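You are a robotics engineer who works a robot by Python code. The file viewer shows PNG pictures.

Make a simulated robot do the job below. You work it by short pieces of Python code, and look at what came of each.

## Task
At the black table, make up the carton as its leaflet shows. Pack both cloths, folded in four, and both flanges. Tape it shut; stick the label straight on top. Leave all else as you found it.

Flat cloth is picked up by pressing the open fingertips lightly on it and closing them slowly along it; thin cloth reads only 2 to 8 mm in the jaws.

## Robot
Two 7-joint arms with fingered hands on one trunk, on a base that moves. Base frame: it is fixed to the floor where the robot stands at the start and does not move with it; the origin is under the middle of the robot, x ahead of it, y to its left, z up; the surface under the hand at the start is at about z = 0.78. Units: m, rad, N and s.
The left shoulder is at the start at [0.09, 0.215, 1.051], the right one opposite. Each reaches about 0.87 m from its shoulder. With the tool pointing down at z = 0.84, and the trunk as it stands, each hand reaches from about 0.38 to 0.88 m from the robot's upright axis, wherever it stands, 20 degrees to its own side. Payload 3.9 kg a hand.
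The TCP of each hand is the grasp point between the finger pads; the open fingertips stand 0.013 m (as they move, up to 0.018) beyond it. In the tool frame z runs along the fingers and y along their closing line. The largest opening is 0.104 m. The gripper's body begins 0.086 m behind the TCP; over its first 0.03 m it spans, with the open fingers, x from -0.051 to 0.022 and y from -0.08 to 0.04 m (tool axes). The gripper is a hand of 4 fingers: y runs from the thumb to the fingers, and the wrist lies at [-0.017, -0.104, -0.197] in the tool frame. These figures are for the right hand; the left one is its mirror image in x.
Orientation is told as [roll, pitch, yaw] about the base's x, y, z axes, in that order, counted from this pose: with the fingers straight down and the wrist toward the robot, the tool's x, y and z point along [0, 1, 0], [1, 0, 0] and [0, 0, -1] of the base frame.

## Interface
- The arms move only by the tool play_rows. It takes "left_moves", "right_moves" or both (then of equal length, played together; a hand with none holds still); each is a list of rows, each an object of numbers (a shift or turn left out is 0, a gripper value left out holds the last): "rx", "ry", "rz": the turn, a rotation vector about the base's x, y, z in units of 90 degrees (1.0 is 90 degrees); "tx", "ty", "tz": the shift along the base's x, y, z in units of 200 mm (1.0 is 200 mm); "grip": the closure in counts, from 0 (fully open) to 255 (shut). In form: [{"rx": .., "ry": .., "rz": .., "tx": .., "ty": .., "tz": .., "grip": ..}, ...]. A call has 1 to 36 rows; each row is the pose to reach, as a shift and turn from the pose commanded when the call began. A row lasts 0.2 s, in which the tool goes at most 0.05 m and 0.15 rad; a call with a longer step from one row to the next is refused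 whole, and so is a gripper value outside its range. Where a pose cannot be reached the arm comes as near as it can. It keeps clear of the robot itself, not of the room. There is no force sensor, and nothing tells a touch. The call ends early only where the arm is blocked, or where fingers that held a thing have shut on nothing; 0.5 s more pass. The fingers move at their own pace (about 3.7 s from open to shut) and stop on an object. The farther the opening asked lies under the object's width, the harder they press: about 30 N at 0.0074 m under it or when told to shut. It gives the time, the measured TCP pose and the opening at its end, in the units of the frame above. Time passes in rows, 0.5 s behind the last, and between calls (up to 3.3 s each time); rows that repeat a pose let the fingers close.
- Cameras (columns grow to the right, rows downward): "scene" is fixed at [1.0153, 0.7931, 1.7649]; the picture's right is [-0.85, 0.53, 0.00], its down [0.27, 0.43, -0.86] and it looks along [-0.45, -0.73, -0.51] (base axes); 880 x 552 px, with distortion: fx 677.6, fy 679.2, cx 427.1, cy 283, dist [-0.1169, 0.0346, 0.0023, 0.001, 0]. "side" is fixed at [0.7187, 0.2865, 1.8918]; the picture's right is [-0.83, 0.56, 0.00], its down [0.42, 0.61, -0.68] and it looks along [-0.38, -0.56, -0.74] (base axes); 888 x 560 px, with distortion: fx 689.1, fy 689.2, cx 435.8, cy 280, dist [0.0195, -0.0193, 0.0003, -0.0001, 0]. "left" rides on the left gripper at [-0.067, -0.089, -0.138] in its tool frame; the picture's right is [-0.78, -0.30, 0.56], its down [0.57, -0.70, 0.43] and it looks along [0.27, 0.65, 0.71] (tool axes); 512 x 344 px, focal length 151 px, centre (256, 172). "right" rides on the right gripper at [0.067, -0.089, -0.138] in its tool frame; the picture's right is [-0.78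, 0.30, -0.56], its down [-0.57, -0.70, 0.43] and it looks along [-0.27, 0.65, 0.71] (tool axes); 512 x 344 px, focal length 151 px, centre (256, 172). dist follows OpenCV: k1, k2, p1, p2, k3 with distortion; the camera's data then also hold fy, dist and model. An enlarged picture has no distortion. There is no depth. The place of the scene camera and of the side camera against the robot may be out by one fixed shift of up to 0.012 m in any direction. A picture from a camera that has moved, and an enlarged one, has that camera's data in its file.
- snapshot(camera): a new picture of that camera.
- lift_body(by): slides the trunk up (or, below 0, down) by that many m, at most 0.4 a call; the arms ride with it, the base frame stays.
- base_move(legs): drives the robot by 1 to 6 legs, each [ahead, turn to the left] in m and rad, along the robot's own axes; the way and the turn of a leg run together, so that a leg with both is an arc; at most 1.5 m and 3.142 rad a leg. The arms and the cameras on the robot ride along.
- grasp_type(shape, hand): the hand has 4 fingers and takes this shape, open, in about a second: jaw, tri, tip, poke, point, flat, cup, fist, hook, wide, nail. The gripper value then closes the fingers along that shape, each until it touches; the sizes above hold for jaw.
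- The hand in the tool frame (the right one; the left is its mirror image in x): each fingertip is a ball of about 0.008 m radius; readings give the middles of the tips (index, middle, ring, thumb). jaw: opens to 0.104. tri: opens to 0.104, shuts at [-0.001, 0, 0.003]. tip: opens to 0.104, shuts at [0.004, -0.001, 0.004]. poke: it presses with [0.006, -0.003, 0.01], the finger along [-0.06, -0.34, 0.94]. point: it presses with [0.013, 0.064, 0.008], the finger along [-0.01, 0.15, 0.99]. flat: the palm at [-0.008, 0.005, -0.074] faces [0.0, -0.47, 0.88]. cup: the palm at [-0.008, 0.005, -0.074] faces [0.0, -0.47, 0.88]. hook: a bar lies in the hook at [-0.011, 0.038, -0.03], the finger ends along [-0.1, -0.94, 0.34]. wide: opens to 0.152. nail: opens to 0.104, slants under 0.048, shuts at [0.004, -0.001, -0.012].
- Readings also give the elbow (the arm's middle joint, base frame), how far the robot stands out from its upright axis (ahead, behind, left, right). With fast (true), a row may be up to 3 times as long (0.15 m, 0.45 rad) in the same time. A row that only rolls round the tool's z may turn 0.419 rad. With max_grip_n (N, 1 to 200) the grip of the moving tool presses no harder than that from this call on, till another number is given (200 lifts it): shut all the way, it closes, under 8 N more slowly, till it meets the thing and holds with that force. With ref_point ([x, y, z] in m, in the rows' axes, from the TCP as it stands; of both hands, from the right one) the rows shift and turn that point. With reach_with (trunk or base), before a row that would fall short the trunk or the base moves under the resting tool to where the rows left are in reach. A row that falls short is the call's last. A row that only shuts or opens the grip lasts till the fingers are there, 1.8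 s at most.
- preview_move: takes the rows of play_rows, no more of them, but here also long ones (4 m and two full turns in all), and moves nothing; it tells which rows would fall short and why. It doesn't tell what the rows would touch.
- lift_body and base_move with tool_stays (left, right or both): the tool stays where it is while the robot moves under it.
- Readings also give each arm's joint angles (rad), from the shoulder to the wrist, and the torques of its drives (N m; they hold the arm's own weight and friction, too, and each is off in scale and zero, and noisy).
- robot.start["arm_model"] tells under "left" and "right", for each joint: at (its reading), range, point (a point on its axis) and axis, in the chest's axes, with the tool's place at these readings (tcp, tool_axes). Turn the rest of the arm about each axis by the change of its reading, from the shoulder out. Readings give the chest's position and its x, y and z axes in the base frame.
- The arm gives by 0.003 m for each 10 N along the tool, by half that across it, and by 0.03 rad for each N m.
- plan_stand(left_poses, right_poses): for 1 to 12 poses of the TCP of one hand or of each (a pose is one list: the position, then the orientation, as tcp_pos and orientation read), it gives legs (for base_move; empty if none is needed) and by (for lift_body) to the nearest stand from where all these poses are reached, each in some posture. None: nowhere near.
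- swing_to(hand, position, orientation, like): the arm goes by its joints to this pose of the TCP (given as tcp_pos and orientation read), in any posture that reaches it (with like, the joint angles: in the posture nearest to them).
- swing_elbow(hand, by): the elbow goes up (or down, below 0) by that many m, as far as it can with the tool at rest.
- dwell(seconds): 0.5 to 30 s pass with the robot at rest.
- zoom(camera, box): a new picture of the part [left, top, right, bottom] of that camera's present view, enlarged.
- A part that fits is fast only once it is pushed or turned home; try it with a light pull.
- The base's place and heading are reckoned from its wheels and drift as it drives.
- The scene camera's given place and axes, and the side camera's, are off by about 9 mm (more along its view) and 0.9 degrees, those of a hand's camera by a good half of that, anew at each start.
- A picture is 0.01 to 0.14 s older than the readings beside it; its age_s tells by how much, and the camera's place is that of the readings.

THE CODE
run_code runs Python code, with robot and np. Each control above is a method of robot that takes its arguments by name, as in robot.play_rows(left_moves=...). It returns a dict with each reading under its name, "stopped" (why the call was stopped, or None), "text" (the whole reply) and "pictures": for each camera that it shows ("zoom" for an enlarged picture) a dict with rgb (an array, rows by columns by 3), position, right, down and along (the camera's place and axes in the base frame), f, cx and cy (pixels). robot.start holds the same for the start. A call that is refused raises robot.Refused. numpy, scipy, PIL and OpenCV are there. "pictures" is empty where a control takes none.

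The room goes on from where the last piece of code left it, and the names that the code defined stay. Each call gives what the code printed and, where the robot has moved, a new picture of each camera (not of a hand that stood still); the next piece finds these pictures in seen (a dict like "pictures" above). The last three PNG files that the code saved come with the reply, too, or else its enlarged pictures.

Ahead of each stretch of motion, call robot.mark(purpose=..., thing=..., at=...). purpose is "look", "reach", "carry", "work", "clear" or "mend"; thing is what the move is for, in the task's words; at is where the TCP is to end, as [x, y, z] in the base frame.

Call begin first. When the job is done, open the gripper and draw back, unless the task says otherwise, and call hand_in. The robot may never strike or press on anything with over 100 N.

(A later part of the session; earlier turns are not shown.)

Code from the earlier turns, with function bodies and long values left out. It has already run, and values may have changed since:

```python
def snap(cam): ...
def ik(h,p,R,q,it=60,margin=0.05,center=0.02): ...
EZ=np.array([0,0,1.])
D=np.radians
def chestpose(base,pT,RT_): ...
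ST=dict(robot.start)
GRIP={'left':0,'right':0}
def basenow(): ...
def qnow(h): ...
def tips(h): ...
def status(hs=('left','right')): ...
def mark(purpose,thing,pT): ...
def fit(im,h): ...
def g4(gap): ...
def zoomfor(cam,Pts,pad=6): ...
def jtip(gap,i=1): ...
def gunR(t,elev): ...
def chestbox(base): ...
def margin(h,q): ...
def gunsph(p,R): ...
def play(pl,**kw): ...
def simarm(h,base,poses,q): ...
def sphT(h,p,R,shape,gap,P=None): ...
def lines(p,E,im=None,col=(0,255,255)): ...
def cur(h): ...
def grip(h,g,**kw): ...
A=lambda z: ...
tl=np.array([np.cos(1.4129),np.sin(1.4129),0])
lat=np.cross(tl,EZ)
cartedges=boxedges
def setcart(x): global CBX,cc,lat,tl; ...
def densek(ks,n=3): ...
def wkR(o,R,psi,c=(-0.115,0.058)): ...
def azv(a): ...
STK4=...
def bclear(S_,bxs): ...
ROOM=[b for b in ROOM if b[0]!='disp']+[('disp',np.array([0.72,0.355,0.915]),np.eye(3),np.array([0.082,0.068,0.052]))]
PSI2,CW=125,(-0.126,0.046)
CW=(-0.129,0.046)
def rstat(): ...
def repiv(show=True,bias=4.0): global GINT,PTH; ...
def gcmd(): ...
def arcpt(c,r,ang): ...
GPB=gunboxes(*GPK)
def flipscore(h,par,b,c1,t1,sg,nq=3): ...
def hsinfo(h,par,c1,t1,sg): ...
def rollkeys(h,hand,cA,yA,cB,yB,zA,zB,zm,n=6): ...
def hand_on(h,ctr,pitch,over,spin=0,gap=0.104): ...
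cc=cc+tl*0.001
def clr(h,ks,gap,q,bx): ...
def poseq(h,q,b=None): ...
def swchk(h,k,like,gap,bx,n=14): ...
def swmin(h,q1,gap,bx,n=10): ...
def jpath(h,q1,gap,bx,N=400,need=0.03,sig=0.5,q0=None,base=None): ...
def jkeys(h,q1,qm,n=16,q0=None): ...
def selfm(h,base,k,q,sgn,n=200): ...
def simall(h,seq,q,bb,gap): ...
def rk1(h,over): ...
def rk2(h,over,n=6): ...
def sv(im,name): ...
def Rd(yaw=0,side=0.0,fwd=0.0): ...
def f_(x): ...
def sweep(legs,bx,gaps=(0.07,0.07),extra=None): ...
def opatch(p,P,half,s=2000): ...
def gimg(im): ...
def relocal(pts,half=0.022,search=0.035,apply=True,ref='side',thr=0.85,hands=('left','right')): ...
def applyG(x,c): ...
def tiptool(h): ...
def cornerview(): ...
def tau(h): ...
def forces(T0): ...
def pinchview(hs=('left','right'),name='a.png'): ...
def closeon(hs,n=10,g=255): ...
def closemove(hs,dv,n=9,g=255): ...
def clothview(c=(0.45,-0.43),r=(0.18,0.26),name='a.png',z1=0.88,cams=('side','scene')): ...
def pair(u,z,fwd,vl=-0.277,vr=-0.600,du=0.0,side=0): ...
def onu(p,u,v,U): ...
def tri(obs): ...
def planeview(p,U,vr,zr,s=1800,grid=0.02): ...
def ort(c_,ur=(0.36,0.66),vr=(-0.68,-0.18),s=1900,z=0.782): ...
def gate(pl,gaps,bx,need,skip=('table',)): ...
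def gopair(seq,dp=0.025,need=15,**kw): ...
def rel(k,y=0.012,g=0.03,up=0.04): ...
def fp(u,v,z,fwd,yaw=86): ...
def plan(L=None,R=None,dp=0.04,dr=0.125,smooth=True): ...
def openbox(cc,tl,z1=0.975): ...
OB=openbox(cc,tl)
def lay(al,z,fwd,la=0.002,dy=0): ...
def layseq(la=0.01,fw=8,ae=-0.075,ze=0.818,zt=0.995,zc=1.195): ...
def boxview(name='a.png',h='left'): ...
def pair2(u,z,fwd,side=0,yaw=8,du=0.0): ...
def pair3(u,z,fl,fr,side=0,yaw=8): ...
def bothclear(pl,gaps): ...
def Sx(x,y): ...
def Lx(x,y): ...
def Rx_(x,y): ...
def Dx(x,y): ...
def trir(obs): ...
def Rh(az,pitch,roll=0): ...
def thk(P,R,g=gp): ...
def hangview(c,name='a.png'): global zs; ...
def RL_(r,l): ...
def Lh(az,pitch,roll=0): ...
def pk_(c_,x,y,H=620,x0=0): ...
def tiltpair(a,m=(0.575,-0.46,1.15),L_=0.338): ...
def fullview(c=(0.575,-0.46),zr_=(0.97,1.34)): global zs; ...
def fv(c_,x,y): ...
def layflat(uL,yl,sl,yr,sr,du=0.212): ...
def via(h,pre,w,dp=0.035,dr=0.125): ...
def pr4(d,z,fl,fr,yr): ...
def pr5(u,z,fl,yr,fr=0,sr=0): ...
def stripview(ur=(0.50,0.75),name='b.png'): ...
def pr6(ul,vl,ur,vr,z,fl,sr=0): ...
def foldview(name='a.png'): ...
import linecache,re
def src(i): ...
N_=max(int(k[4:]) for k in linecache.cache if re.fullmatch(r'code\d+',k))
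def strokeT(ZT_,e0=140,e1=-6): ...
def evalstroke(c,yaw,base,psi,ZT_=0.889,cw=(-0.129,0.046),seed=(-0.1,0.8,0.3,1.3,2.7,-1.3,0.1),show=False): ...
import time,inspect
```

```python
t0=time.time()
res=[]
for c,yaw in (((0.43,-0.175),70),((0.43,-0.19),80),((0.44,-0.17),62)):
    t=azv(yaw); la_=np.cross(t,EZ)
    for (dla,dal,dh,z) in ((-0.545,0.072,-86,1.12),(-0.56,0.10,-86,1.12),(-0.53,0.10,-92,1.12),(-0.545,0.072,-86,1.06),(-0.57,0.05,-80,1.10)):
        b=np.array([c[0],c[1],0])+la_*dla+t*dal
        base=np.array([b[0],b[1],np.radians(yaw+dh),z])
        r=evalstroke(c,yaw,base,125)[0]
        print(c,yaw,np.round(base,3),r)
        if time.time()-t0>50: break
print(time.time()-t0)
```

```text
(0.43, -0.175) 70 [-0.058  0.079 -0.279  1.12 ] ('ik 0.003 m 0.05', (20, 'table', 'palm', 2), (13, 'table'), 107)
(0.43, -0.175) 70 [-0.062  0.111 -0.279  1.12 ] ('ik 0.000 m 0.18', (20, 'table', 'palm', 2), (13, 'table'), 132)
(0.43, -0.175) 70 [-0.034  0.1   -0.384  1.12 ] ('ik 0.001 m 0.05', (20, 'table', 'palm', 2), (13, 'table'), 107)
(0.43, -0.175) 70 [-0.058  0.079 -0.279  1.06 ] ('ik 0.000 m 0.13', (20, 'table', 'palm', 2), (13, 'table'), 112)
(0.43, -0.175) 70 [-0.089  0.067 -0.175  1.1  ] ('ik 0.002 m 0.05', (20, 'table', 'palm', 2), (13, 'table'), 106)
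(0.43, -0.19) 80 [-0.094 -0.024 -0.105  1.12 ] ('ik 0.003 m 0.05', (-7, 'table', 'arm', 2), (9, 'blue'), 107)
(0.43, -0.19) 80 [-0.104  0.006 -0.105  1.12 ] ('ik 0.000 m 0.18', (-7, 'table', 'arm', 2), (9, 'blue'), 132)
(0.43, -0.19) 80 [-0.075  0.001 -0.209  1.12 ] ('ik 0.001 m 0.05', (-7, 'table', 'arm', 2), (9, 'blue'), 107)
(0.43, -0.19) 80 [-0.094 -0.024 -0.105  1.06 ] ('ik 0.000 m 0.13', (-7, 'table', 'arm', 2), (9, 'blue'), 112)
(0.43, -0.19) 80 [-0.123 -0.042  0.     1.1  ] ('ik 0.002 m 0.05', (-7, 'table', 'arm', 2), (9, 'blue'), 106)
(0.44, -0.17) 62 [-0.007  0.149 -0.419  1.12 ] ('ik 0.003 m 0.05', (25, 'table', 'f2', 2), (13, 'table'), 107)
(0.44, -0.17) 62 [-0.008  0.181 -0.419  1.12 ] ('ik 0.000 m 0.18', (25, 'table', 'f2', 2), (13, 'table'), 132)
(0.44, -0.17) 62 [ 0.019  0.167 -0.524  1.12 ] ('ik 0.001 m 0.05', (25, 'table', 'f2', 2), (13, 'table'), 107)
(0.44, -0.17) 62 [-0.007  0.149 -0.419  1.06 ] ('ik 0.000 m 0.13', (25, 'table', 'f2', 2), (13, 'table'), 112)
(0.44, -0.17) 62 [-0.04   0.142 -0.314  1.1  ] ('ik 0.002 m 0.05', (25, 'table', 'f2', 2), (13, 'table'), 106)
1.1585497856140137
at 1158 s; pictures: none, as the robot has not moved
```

```python
ccN=np.array([0.43,-0.175,0]); tlN=azv(70); OBN=openbox(ccN,tlN)
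F1=np.array([0.6268,-0.0299,0.792]); F2=np.array([0.7249,-0.1882,0.792])
b=basenow()
for nm,F in (('F1',F1),('F2',F2)):
    for yaw in (-75,-60,-45,-30,-15,0,15):
        R=Rd(yaw,-3,0)
        ks=densek([(cur('left')[0],cur('left')[1]),(F+EZ*0.22,R),(F,R)],6)
        rs=simarm('left',b,ks,qnow('left'))
        print(nm,yaw,'ik %.3f m %.2f'%(rs[-1][1],margin('left',rs[-1][0])),bclear(sphT('left',F,R,'jaw',0.104,rs[-1][3]),OBN+[x for x in ROOM if x[0]!='table']+GPB),np.round(rs[-1][0],1))
boxview()
```

```text
F1 -75 ik 0.000 m 0.85 (17, 'roll', 'arm') [ 0.9  0.8 -1.   0.9  2.  -1.1 -1.5]
F1 -60 ik 0.000 m 0.89 (22, 'roll', 'arm') [ 0.8  1.  -1.1  1.1  2.  -0.8 -1.2]
F1 -45 ik 0.000 m 1.02 (23, 'wallL', 'cam') [ 0.8  1.1 -1.2  1.3  1.8 -0.6 -0.8]
F1 -30 ik 0.000 m 1.05 (-7, 'wallL', 'cam') [ 0.9  1.1 -1.4  1.5  1.4 -0.4 -0.1]
F1 -15 ik 0.000 m 1.00 (-25, 'wallL', 'arm') [ 0.8  1.2 -1.4  1.5  0.8 -0.4  0.7]
F1 0 ik 0.000 m 0.97 (-40, 'wallL', 'arm') [ 0.8  1.1 -1.4  1.5  0.5 -0.5  1.1]
F1 15 ik 0.000 m 0.96 (-26, 'wallF', 'cam') [ 0.8  1.1 -1.4  1.6  0.4 -0.7  1.4]
F2 -75 ik 0.019 m 0.26 (46, 'wallF', 'cam') [ 1.1  0.3 -0.7  0.3  1.6 -1.1 -1.5]
F2 -60 ik 0.000 m 0.55 (40, 'wallF', 'cam') [ 1.1  0.4 -1.1  0.6  1.8 -0.9 -1.1]
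F2 -45 ik 0.000 m 0.91 (32, 'wallF', 'arm') [ 1.   0.6 -1.3  0.9  1.6 -0.6 -0.5]
F2 -30 ik 0.000 m 1.07 (5, 'wallF', 'arm') [ 1.1  0.7 -1.5  1.1  1.2 -0.4  0.2]
F2 -15 ik 0.000 m 1.07 (-13, 'wallF', 'arm') [ 1.   0.7 -1.5  1.1  0.8 -0.5  0.8]
F2 0 ik 0.000 m 1.04 (-20, 'wallF', 'arm') [ 1.   0.6 -1.5  1.2  0.6 -0.7  1.1]
F2 15 ik 0.000 m 0.98 (-19, 'wallF', 'arm') [ 1.   0.6 -1.5  1.1  0.6 -0.9  1.4]
at 1158 s; pictures: a.png
```

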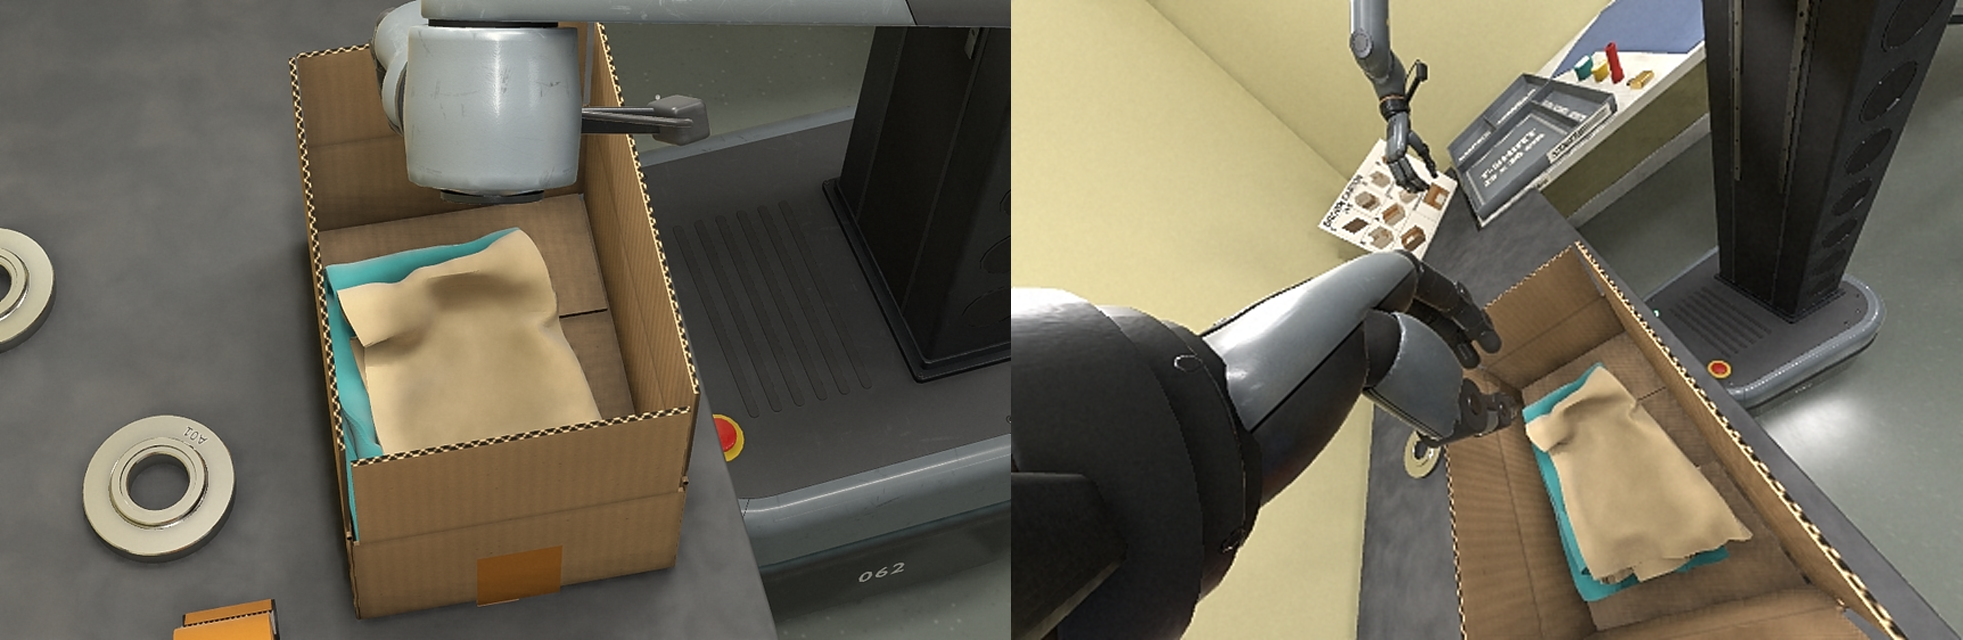

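```python
yaw0=np.degrees(np.arctan2(tl[1],tl[0]))-90
Rp_=Rd(yaw0,0,5); Pp=cc+lat*0.092+EZ*0.935
w=[(Pp+EZ*0.085-lat*0.012,Rd(yaw0-12,0,5),g4(0.045)),(Pp+EZ*0.06,Rp_,g4(0.04)),(Pp,Rp_,g4(0.025))]
pl=plan(L=w,dp=0.035)
ok=gate(pl,0.04,[x for x in OB if x[0]!='wallF']+GPB+list(ROOM),10)
print(g4(0.045),g4(0.025),GRIP)
```

```text
left n 15 ik 0.000 m 0.12 (66, 'wallN', 'arm', 14) [ 0.6  1.7 -1.2  2.3  0.4 -0.6  1.4]
144.66346153846155 193.70192307692307 {'left': np.float64(186.34615384615384), 'right': np.float64(181.44230769230768)}
at 1158 s; pictures: scene, side
```

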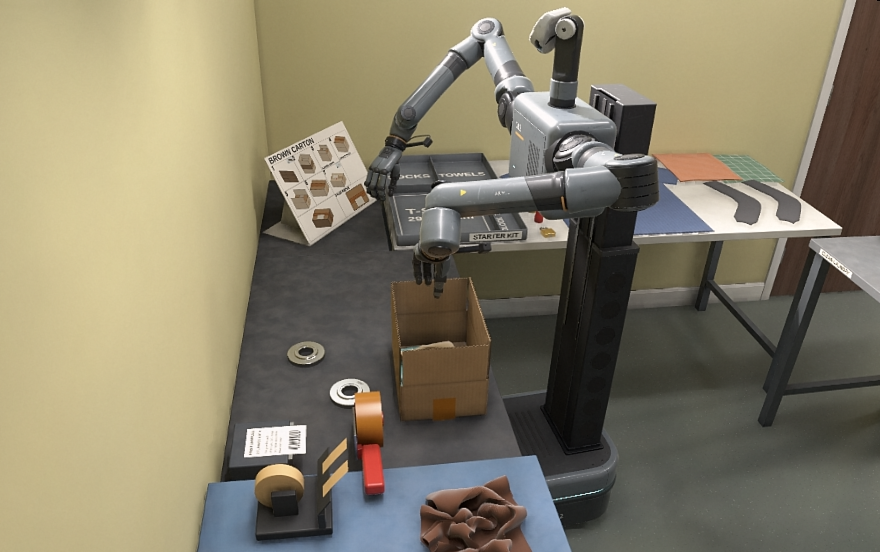

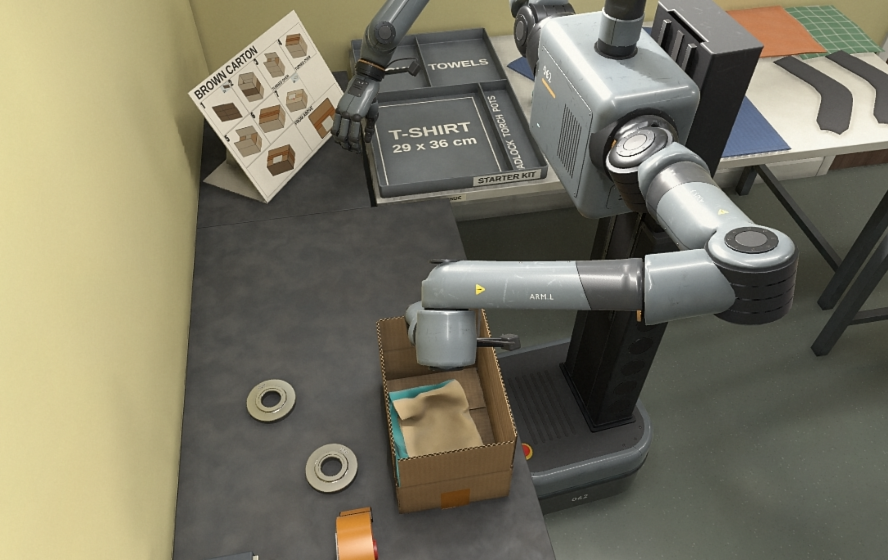

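```python
ccN=np.array([0.436,-0.175,0]); tlN=azv(70); laN=np.cross(tlN,EZ)
def dragkeys(P0,R0_,n=10):
    y0=np.degrees(np.arctan2(tl[1],tl[0])); rel_=P0-cc
    out=[]
    for s in np.linspace(0,1,n+1)[1:]:
        s_=s*s*(3-2*s); a=np.radians((70-y0)*s_); Rz_=np.array([[np.cos(a),-np.sin(a),0],[np.sin(a),np.cos(a),0],[0,0,1]])
        out.append((cc+(ccN-cc)*s_+Rz_@rel_,Rz_@R0_,255))
    return out
pl2={'left':list(pl['left'])+dragkeys(Pp,Rp_)}
ok=gate(pl2,0.04,GPB+list(ROOM),10)
if ok:
    mark('reach','carton flap',Pp)
    play(pl); status()
    boxview()
```

```text
left n 25 ik 0.000 m 0.12 (116, 'roll', 'f2', 14) [ 0.8  1.4 -1.3  2.3  0.5 -0.8  1.1]
t 1161.5 base [ 0.03  -0.398  0.084  1.239]
left tcp [ 0.5143 -0.0587  0.9373] err [-2.5 -0.5  2.4] mm [ 0.1 -0.  -0.1] gap 0.0241 q [ 0.78  1.74 -1.39  2.26  0.36 -0.56  1.4 ] tau [9.67, 8.64, 7.67, 3.56, -1.05, 0.54, -0.29]
right tcp [ 0.484  -0.7004  0.9668] err [-1.  -0.4  1.9] mm [ 0.  -0.4  0. ] gap 0.0301 q [ 0.14  2.14 -0.56  2.25  2.6  -0.3  -0.99] tau [7.54, 9.68, 7.52, -2.14, -0.19, 0.41, 0.05]
at 1162 s; pictures: scene, left, side, a.png
```

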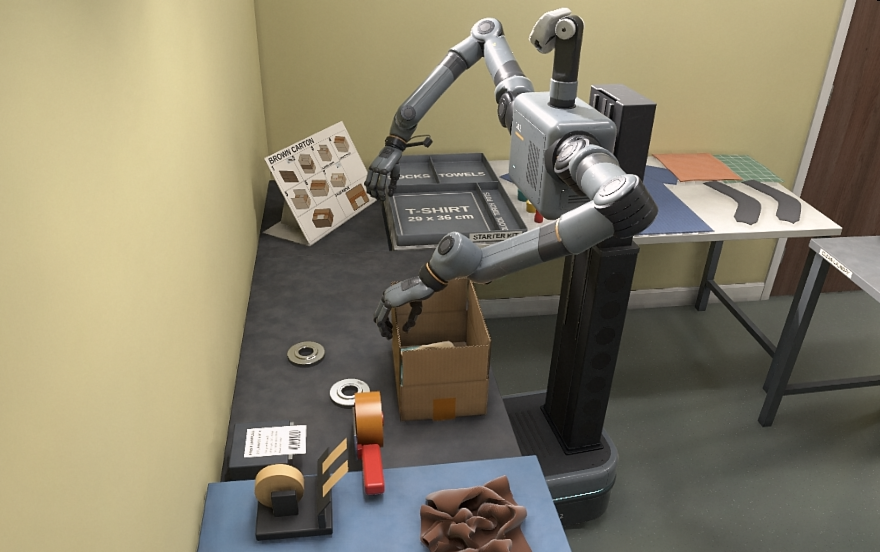

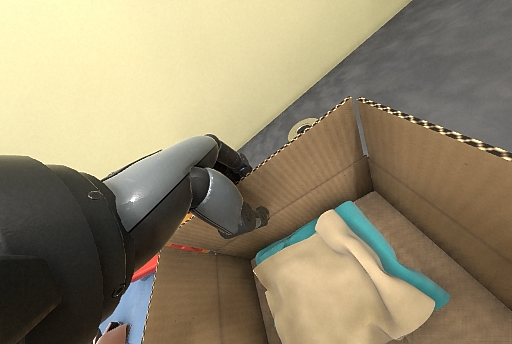

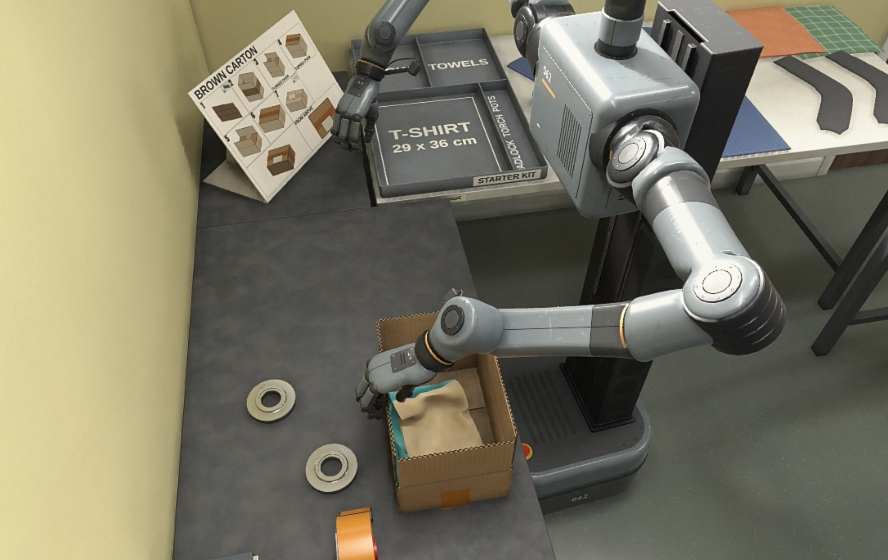

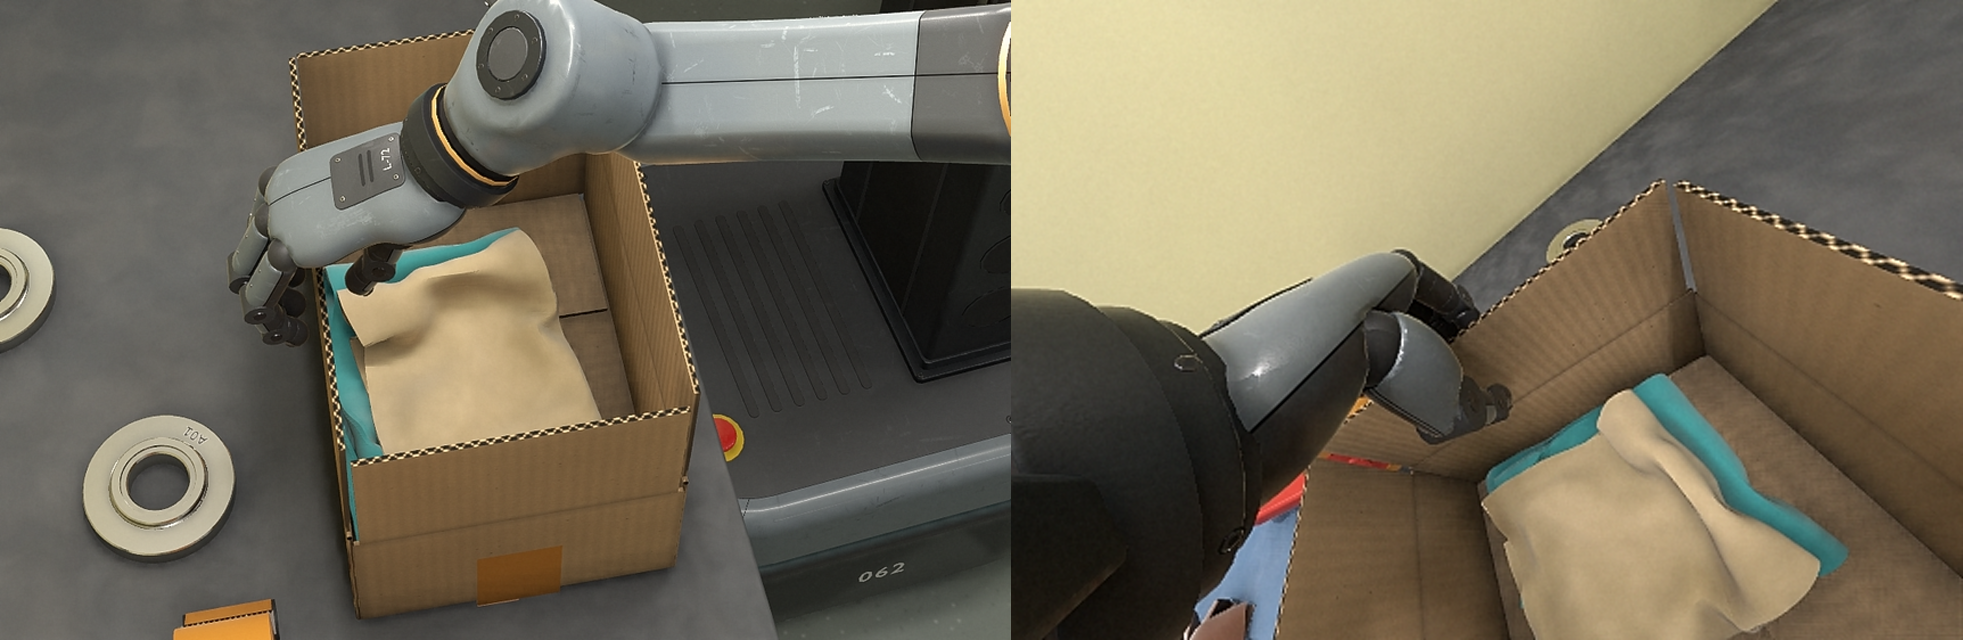

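```python
mark('carry','carton',ccN+laN*0.092+EZ*0.935)
grip('left',255,max_grip_n=15); print(ST['left_finger_gap'])
pl={'left':dragkeys(*cur('left'),n=10)}
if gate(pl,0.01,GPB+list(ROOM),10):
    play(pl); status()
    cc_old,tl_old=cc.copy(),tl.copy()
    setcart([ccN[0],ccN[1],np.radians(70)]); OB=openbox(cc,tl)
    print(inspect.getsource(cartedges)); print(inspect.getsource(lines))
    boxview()
```

```text
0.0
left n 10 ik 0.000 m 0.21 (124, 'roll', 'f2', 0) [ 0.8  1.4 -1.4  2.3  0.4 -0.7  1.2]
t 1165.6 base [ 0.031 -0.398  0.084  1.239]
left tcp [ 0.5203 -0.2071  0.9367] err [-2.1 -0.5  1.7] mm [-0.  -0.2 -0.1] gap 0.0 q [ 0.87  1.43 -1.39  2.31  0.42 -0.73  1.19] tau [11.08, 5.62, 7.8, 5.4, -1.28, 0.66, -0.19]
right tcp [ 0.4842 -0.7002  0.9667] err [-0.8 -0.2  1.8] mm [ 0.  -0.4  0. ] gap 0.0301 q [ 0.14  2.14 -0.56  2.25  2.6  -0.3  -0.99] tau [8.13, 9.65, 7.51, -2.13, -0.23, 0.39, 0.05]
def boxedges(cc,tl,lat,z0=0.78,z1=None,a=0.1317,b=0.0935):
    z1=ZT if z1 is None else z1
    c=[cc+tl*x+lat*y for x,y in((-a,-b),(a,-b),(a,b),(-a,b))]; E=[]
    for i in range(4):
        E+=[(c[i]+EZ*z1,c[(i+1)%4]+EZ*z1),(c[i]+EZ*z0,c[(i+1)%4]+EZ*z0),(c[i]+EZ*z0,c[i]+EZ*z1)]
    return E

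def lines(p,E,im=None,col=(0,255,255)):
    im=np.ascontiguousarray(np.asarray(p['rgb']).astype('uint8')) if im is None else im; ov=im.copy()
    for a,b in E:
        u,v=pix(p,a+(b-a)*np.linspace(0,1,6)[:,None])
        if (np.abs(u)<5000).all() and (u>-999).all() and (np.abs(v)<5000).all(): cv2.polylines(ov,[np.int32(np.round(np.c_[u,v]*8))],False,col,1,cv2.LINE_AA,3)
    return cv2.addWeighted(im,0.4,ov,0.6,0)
at 1166 s; pictures: scene, left, side, a.png
```

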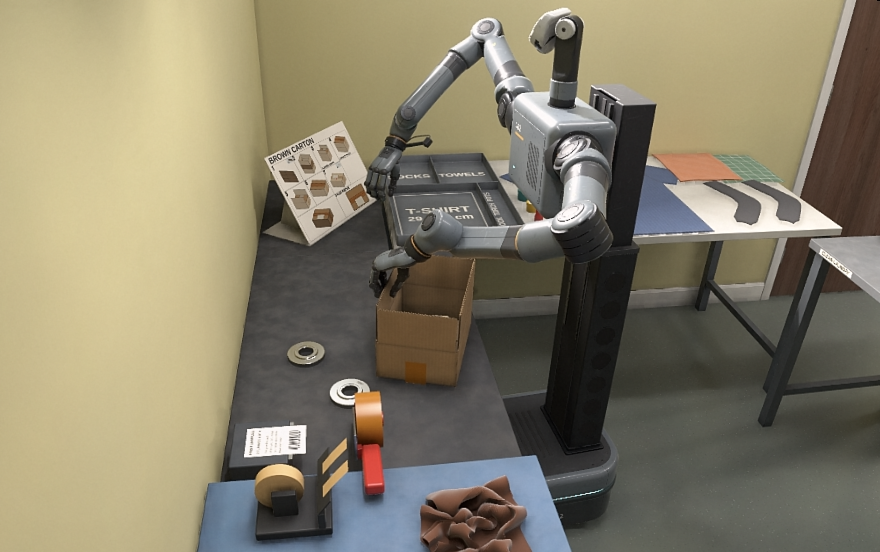

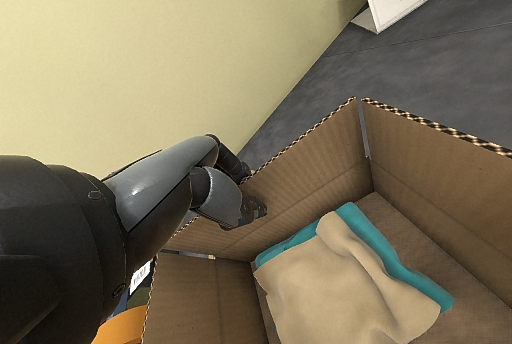

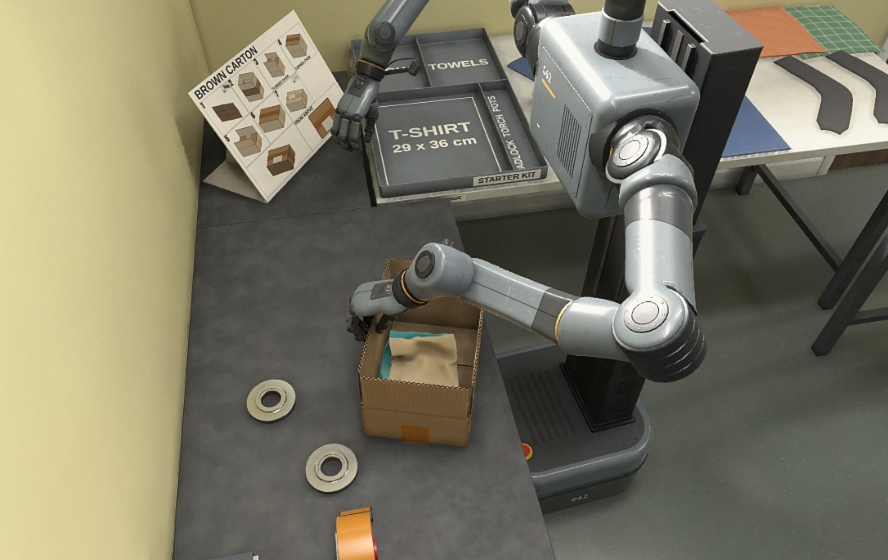

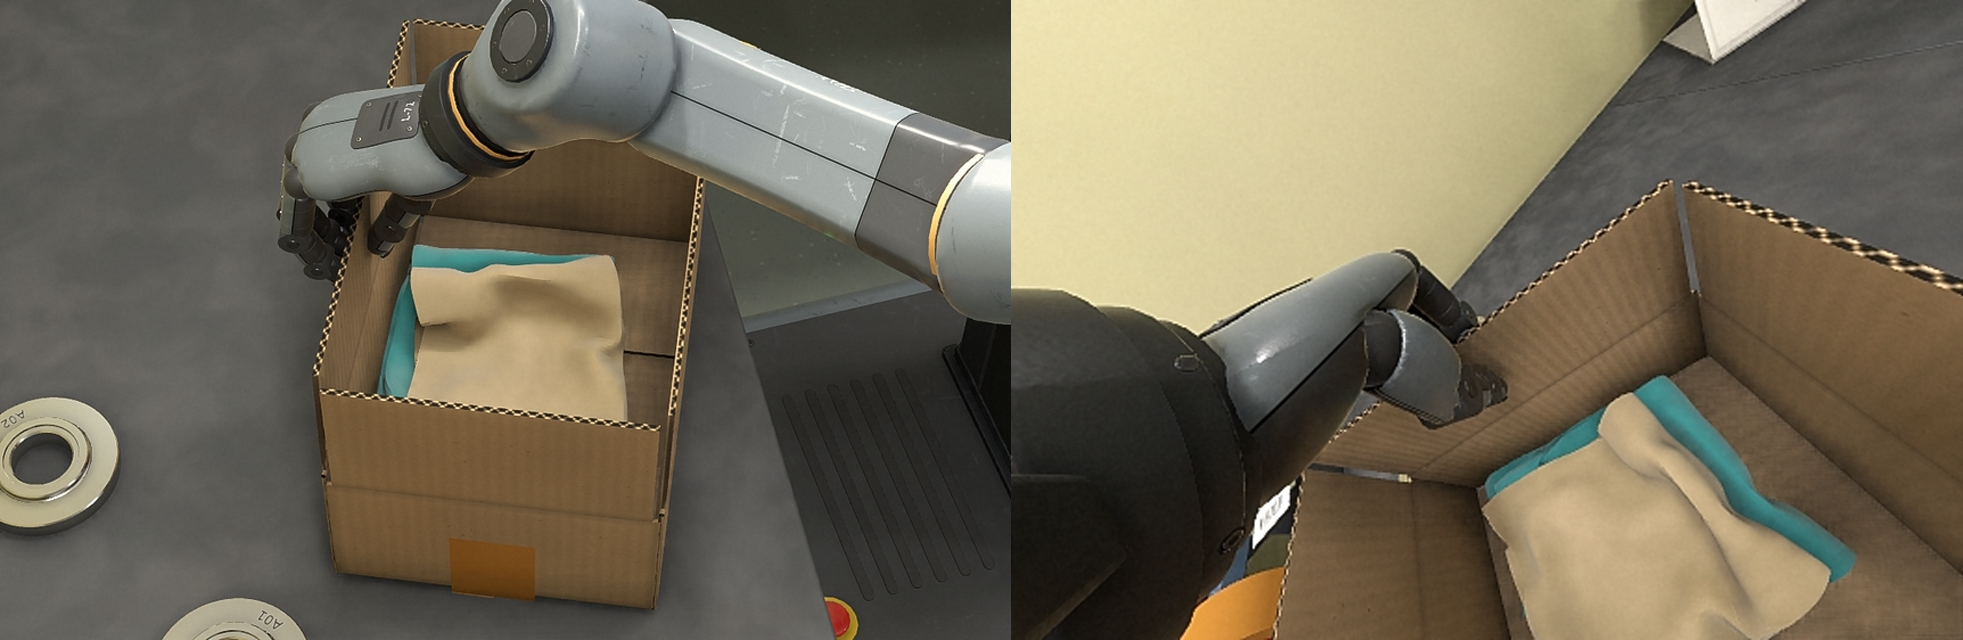

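```python
P=np.array([cc+tl*a+lat*b+EZ*z for a in(-.135,.135) for b in(-.1,.1) for z in (0.78,0.98)])
zs=zoomfor('side',P,pad=2); zc_=zoomfor('scene',P,pad=2)
E=cartedges(cc,tl,lat,z1=0.9755)
sv(np.hstack([fit(lines(zs,E),760),fit(lines(zc_,E),760)]),'a.png')
print(A(zs).shape,A(zc_).shape)
def circ(c,r,z,n=24):
    a=np.linspace(0,2*np.pi,n+1); P=np.c_[c[0]+r*np.cos(a),c[1]+r*np.sin(a),np.full(n+1,z)]; return [(P[i],P[i+1]) for i in range(n)]
ims=[]
for F in (F2,F1):
    z=zoomfor('side',np.array([F+np.array([a,b,0]) for a in(-.06,.06) for b in(-.06,.06)]),pad=2)
    ims.append(fit(lines(z,circ(F,0.044,0.789)+circ(F,0.017,0.794)),500))
sv(np.hstack(ims),'b.png')
```

```text
(562, 888, 3) (548, 880, 3)
at 1166 s; pictures: a.png, b.png
```

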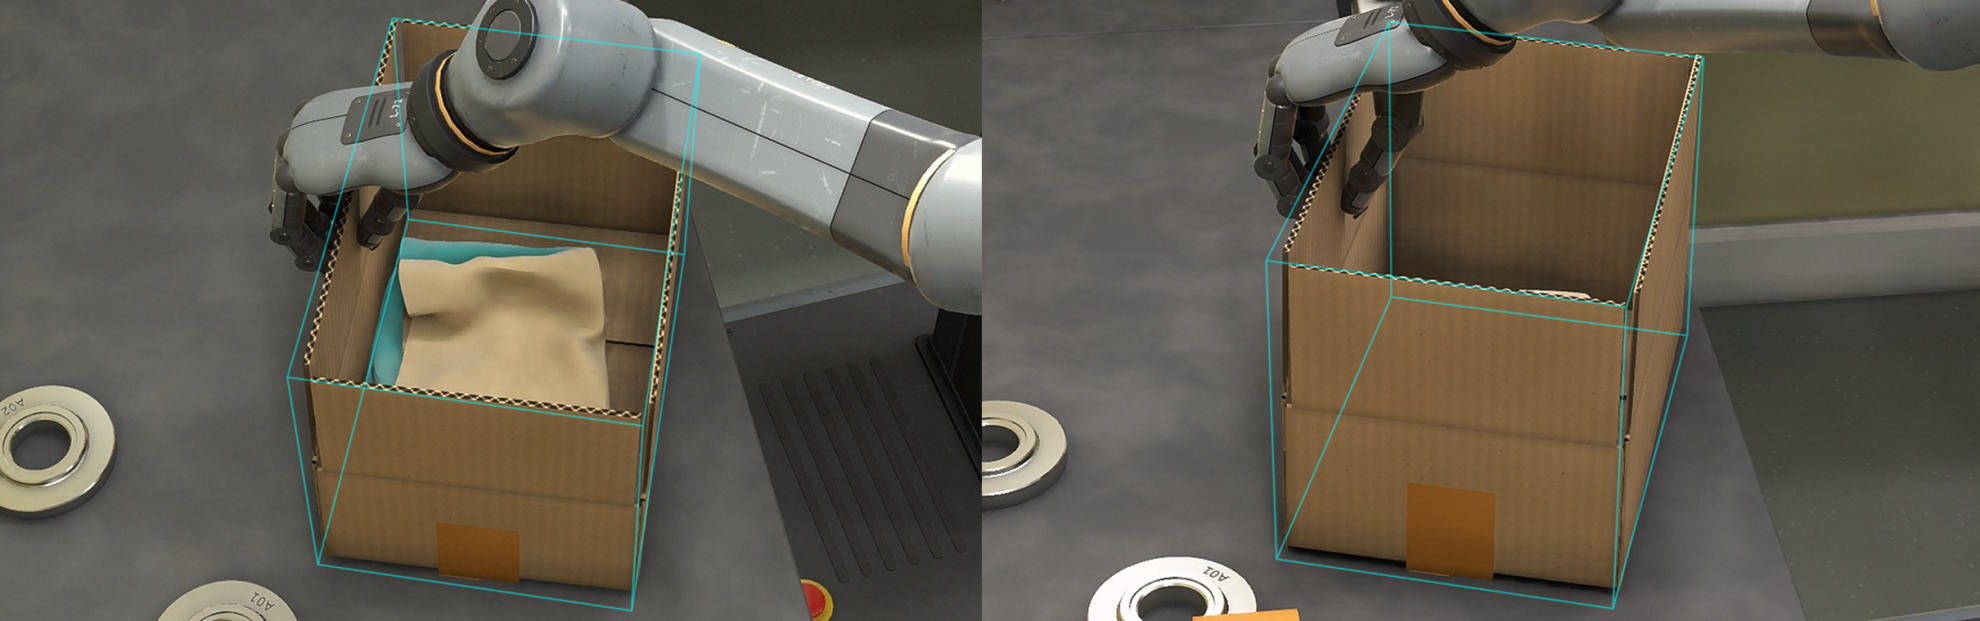

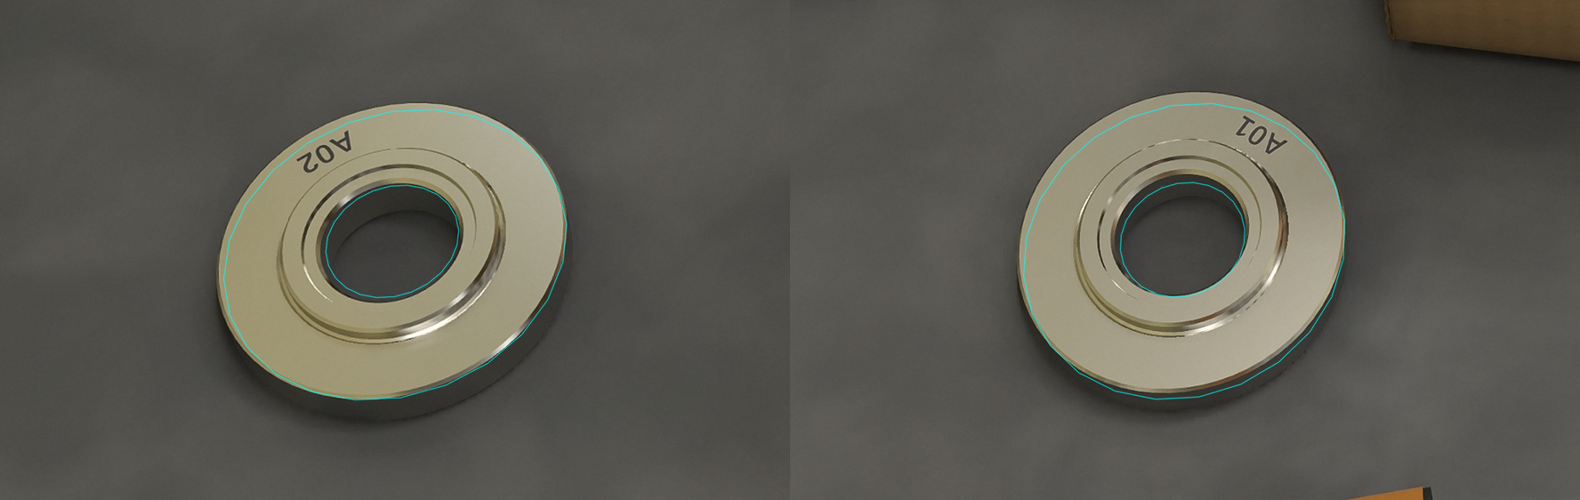

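```python
setcart([cc[0]-0.002,cc[1]-0.002,np.radians(70.8)]); OB=openbox(cc,tl)
b=basenow()
for yaw in (-125,-115,-109,-100,-90,-80):
  for la_,al_ in ((0.012,0),(0.012,-0.008)):
    R=Rd(yaw,-3,0); Pq=cc+lat*la_+tl*al_+EZ*0.815
    ks=densek([cur('left'),(F2+EZ*0.2,Rd(-60,-3,0)),(Pq+EZ*0.2,R),(Pq,R)],6)
    rs=simarm('left',b,ks,qnow('left'))
    print(yaw,la_,al_,'ik %.3f m %.2f'%(max(r[1] for r in rs),min(margin('left',r[0]) for r in rs[6:])),min(bclear(sphT('left',*k,'jaw',0.10,r[3]),OB) for k,r in zip(ks[-6:],rs[-6:])),np.round(rs[-1][0],1))
for g in (0.104,0.089): print([np.round(jtip('left',g,i),4) for i in range(4)]) if False else None
```

```text
-125 0.012 0 ik 0.000 m 0.45 (-13, 'wallL', 'cam') [ 0.8  1.1 -1.2  1.8  1.9 -1.2 -1.6]
-125 0.012 -0.008 ik 0.000 m 0.44 (-5, 'wallL', 'cam') [ 0.8  1.1 -1.2  1.8  1.9 -1.2 -1.6]
-115 0.012 0 ik 0.000 m 0.40 (-4, 'wallL', 'cam') [ 0.8  1.2 -1.2  1.9  1.9 -1.1 -1.5]
-115 0.012 -0.008 ik 0.000 m 0.38 (4, 'wallL', 'cam') [ 0.8  1.2 -1.2  1.9  1.9 -1.  -1.5]
-109 0.012 0 ik 0.000 m 0.36 (1, 'wallL', 'arm') [ 0.7  1.2 -1.2  1.9  1.9 -1.  -1.4]
-109 0.012 -0.008 ik 0.000 m 0.35 (5, 'wallL', 'arm') [ 0.8  1.2 -1.2  1.9  1.9 -1.  -1.4]
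-100 0.012 0 ik 0.000 m 0.31 (-10, 'wallN', 'cam') [ 0.7  1.3 -1.2  2.   1.9 -0.8 -1.3]
-100 0.012 -0.008 ik 0.000 m 0.29 (-10, 'wallN', 'cam') [ 0.7  1.2 -1.2  2.   1.8 -0.8 -1.3]
-90 0.012 0 ik 0.000 m 0.23 (-24, 'wallN', 'cam') [ 0.8  1.3 -1.3  2.   1.8 -0.7 -1.1]
-90 0.012 -0.008 ik 0.000 m 0.22 (-24, 'wallN', 'cam') [ 0.8  1.3 -1.3  2.   1.8 -0.7 -1.1]
-80 0.012 0 ik 0.000 m 0.16 (-21, 'wallN', 'cam') [ 0.8  1.4 -1.3  2.1  1.6 -0.5 -0.8]
-80 0.012 -0.008 ik 0.000 m 0.14 (-21, 'wallN', 'cam') [ 0.8  1.3 -1.4  2.1  1.6 -0.5 -0.8]
at 1166 s; pictures: none, as the robot has not moved
```

```python
out=[]
q0=np.array([0.8,1.2,-1.2,1.9,1.9,-1.,-1.4])
for yaw in (-118,-114,-110,-106):
  for side in (-9,-3,3):
    for fwd in (0,-5,-9):
      for la_,al_ in ((0.014,0),(0.018,-0.006)):
        R=Rd(yaw,side,fwd); Pq=cc+lat*la_+tl*al_+EZ*0.817
        rs=simarm('left',b,[(Pq+EZ*0.05,R),(Pq,R)],q0)
        out.append((min(bclear(sphT('left',Pq+EZ*dz,R,'jaw',0.10,r[3]),OB) for dz,r in zip((0.05,0),rs)),yaw,side,fwd,la_,al_))
out.sort(reverse=True)
for o in out[:8]: print(o)
print([o for o in out if o[2]==-3 and o[3]==-5][:3])
```

```text
((16, 'wallF', 'arm'), -114, -3, -9, 0.018, -0.006)
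((16, 'wallF', 'arm'), -118, -3, -9, 0.014, 0)
((14, 'wallN', 'cam'), -114, -3, -9, 0.014, 0)
((14, 'wallF', 'arm'), -114, -3, -5, 0.018, -0.006)
((12, 'wallN', 'cam'), -110, -3, -5, 0.018, -0.006)
((12, 'wallN', 'cam'), -110, -3, -9, 0.018, -0.006)
((12, 'wallF', 'arm'), -118, -3, -9, 0.018, -0.006)
((11, 'wallF', 'arm'), -106, 3, -5, 0.014, 0)
[((14, 'wallF', 'arm'), -114, -3, -5, 0.018, -0.006), ((12, 'wallN', 'cam'), -110, -3, -5, 0.018, -0.006), ((11, 'wallF', 'arm'), -118, -3, -5, 0.018, -0.006)]
at 1166 s; pictures: none, as the robot has not moved
```

```python
p0,R_=cur('left')
RF2=Rd(-58,-3,0)
pre=[(p0,R_,g4(0.008)),(p0+EZ*0.004,R_,g4(0.016)),(p0+EZ*0.02,R_,g4(0.024)),(p0+EZ*0.045,R_,g4(0.03))]
w=[(p0+EZ*0.085+lat*0.01,Rd(-25,0,4),g4(0.045)),(np.array([0.63,-0.2,1.02]),Rd(-45,-1,2),g4(0.07)),(F2+np.array([-0.012,0,0.14]),RF2,g4(0.095)),(F2+EZ*0.045,RF2,0)]
pl=via('left',pre,w)
if gate({'left':pl['left'][5:]},0.104,OB+GPB+list(ROOM),5):
    mark('reach','flange',F2)
    play(pl,max_grip_n=40); status()
    def flview(F,name='a.png'):
        p=snap('left'); P=np.array([F+np.array([a,b,0]) for a in(-.06,.06) for b in(-.06,.06)])
        z=zoomfor('left',P,pad=2); z2=zoomfor('side',P,pad=6)
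        E=circ(F,0.0445,0.7895)+circ(F,0.0175,0.794)
        sv(np.hstack([fit(lines(z,E),600),fit(lines(z2,E),600)]),name); return z,z2
    zl,zs=flview(F2); print(A(zl).shape)
```

```text
left n 11 ik 0.000 m 0.15 (35, 'wallF', 'th', 2) [ 1.1  0.6 -1.2  0.9  1.8 -0.8 -0.9]
t 1170.3 base [ 0.03  -0.398  0.084  1.24 ]
left tcp [ 0.7226 -0.1884  0.8392] err [-2.3 -0.2  2.2] mm [-0.2 -0.2  0.1] gap 0.1029 q [ 1.11  0.66 -1.26  0.94  1.87 -0.77 -0.87] tau [19.42, 5.61, 6.67, 3.9, -0.67, 0.93, -0.14]
right tcp [ 0.484  -0.7002  0.9668] err [-1.  -0.3  1.9] mm [ 0.  -0.4  0. ] gap 0.0301 q [ 0.14  2.14 -0.56  2.25  2.6  -0.3  -0.99] tau [8.04, 9.61, 7.51, -2.09, -0.21, 0.39, 0.05]
(344, 512, 3)
at 1170 s; pictures: scene, left, side, a.png
```

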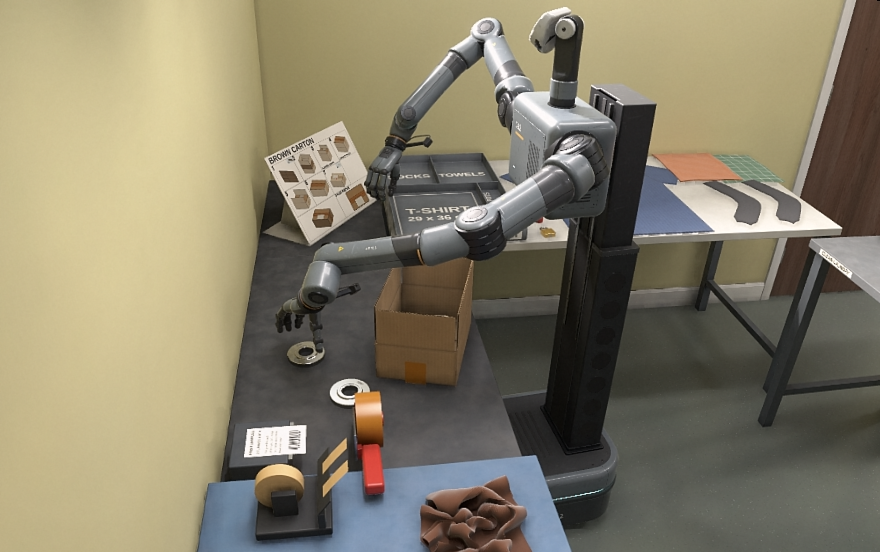

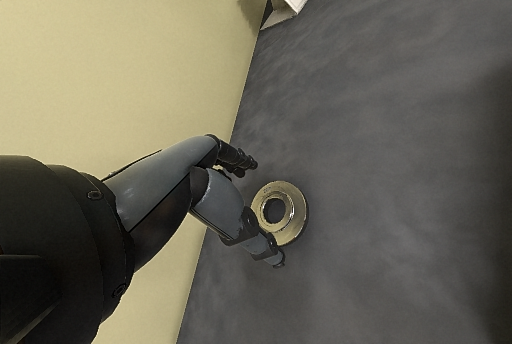

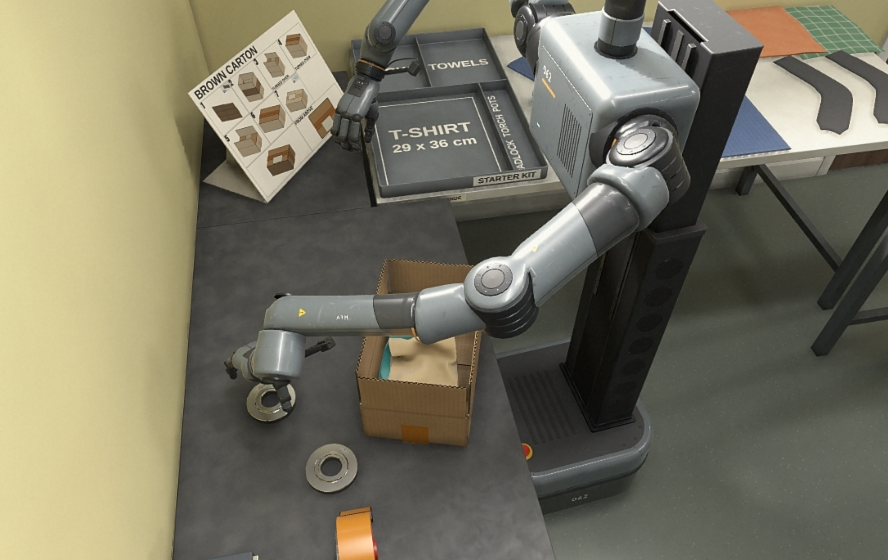

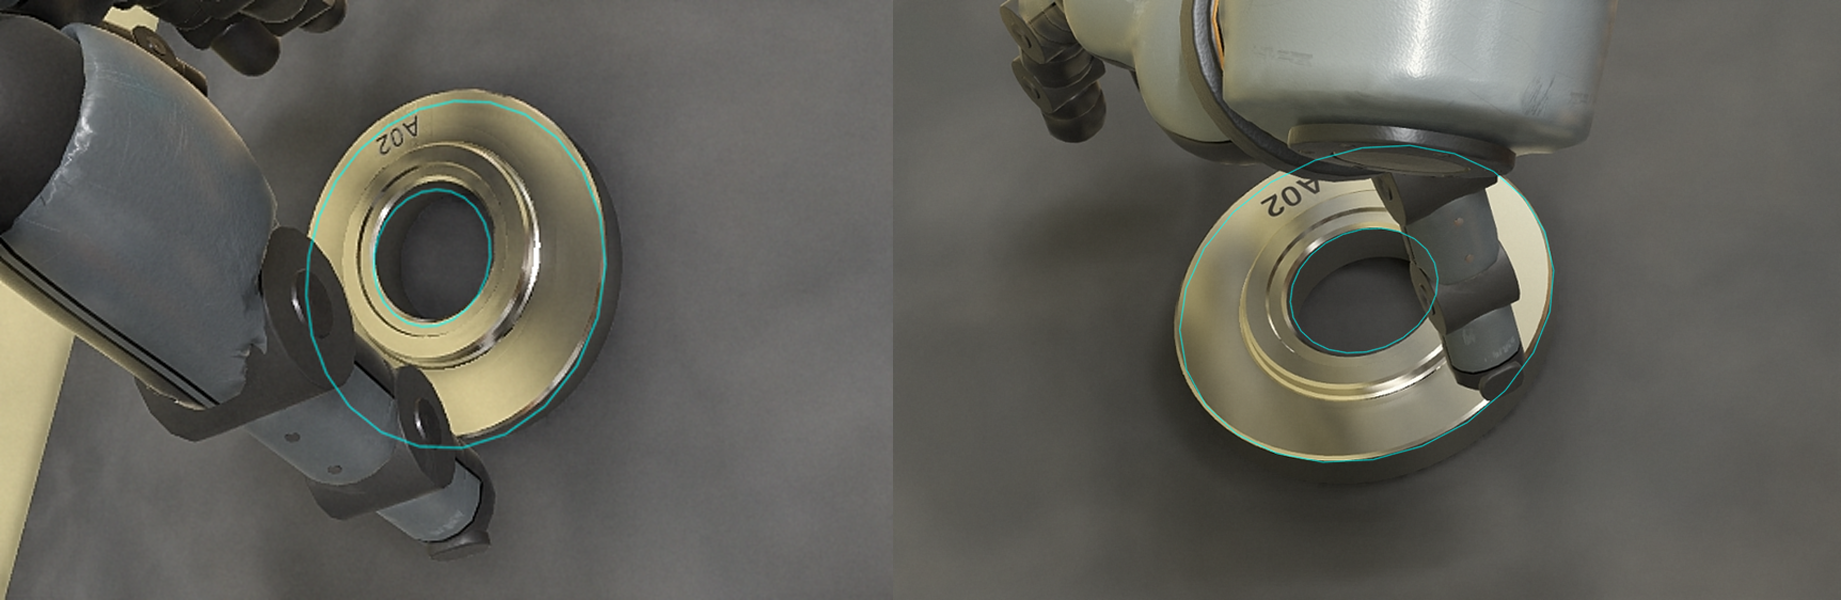

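```python
T0=tau('left') if 'h' in inspect.signature(tau).parameters else tau()
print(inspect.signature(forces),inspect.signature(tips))
Pg=F2+np.array([0.003,-0.002,0]); Pg[2]=0.792
play({'left':[(Pg+EZ*0.022,RF2,0),(Pg+EZ*0.007,RF2,0),(Pg,RF2,0)]}); status()
print(np.round(tips('left'),4))
zl,zs=flview(F2)
```

```text
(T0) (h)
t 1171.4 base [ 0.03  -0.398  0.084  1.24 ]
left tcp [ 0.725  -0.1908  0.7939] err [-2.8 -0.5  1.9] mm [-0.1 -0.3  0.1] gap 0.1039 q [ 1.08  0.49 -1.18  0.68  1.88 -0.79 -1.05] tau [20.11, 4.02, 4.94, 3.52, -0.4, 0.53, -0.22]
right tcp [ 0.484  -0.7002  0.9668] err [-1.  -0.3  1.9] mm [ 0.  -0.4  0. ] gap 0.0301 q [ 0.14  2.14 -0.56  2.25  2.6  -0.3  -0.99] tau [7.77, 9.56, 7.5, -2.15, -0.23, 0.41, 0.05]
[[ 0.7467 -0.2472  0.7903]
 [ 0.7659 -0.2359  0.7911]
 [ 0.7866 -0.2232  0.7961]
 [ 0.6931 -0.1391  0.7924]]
at 1171 s; pictures: scene, left, side, a.png
```

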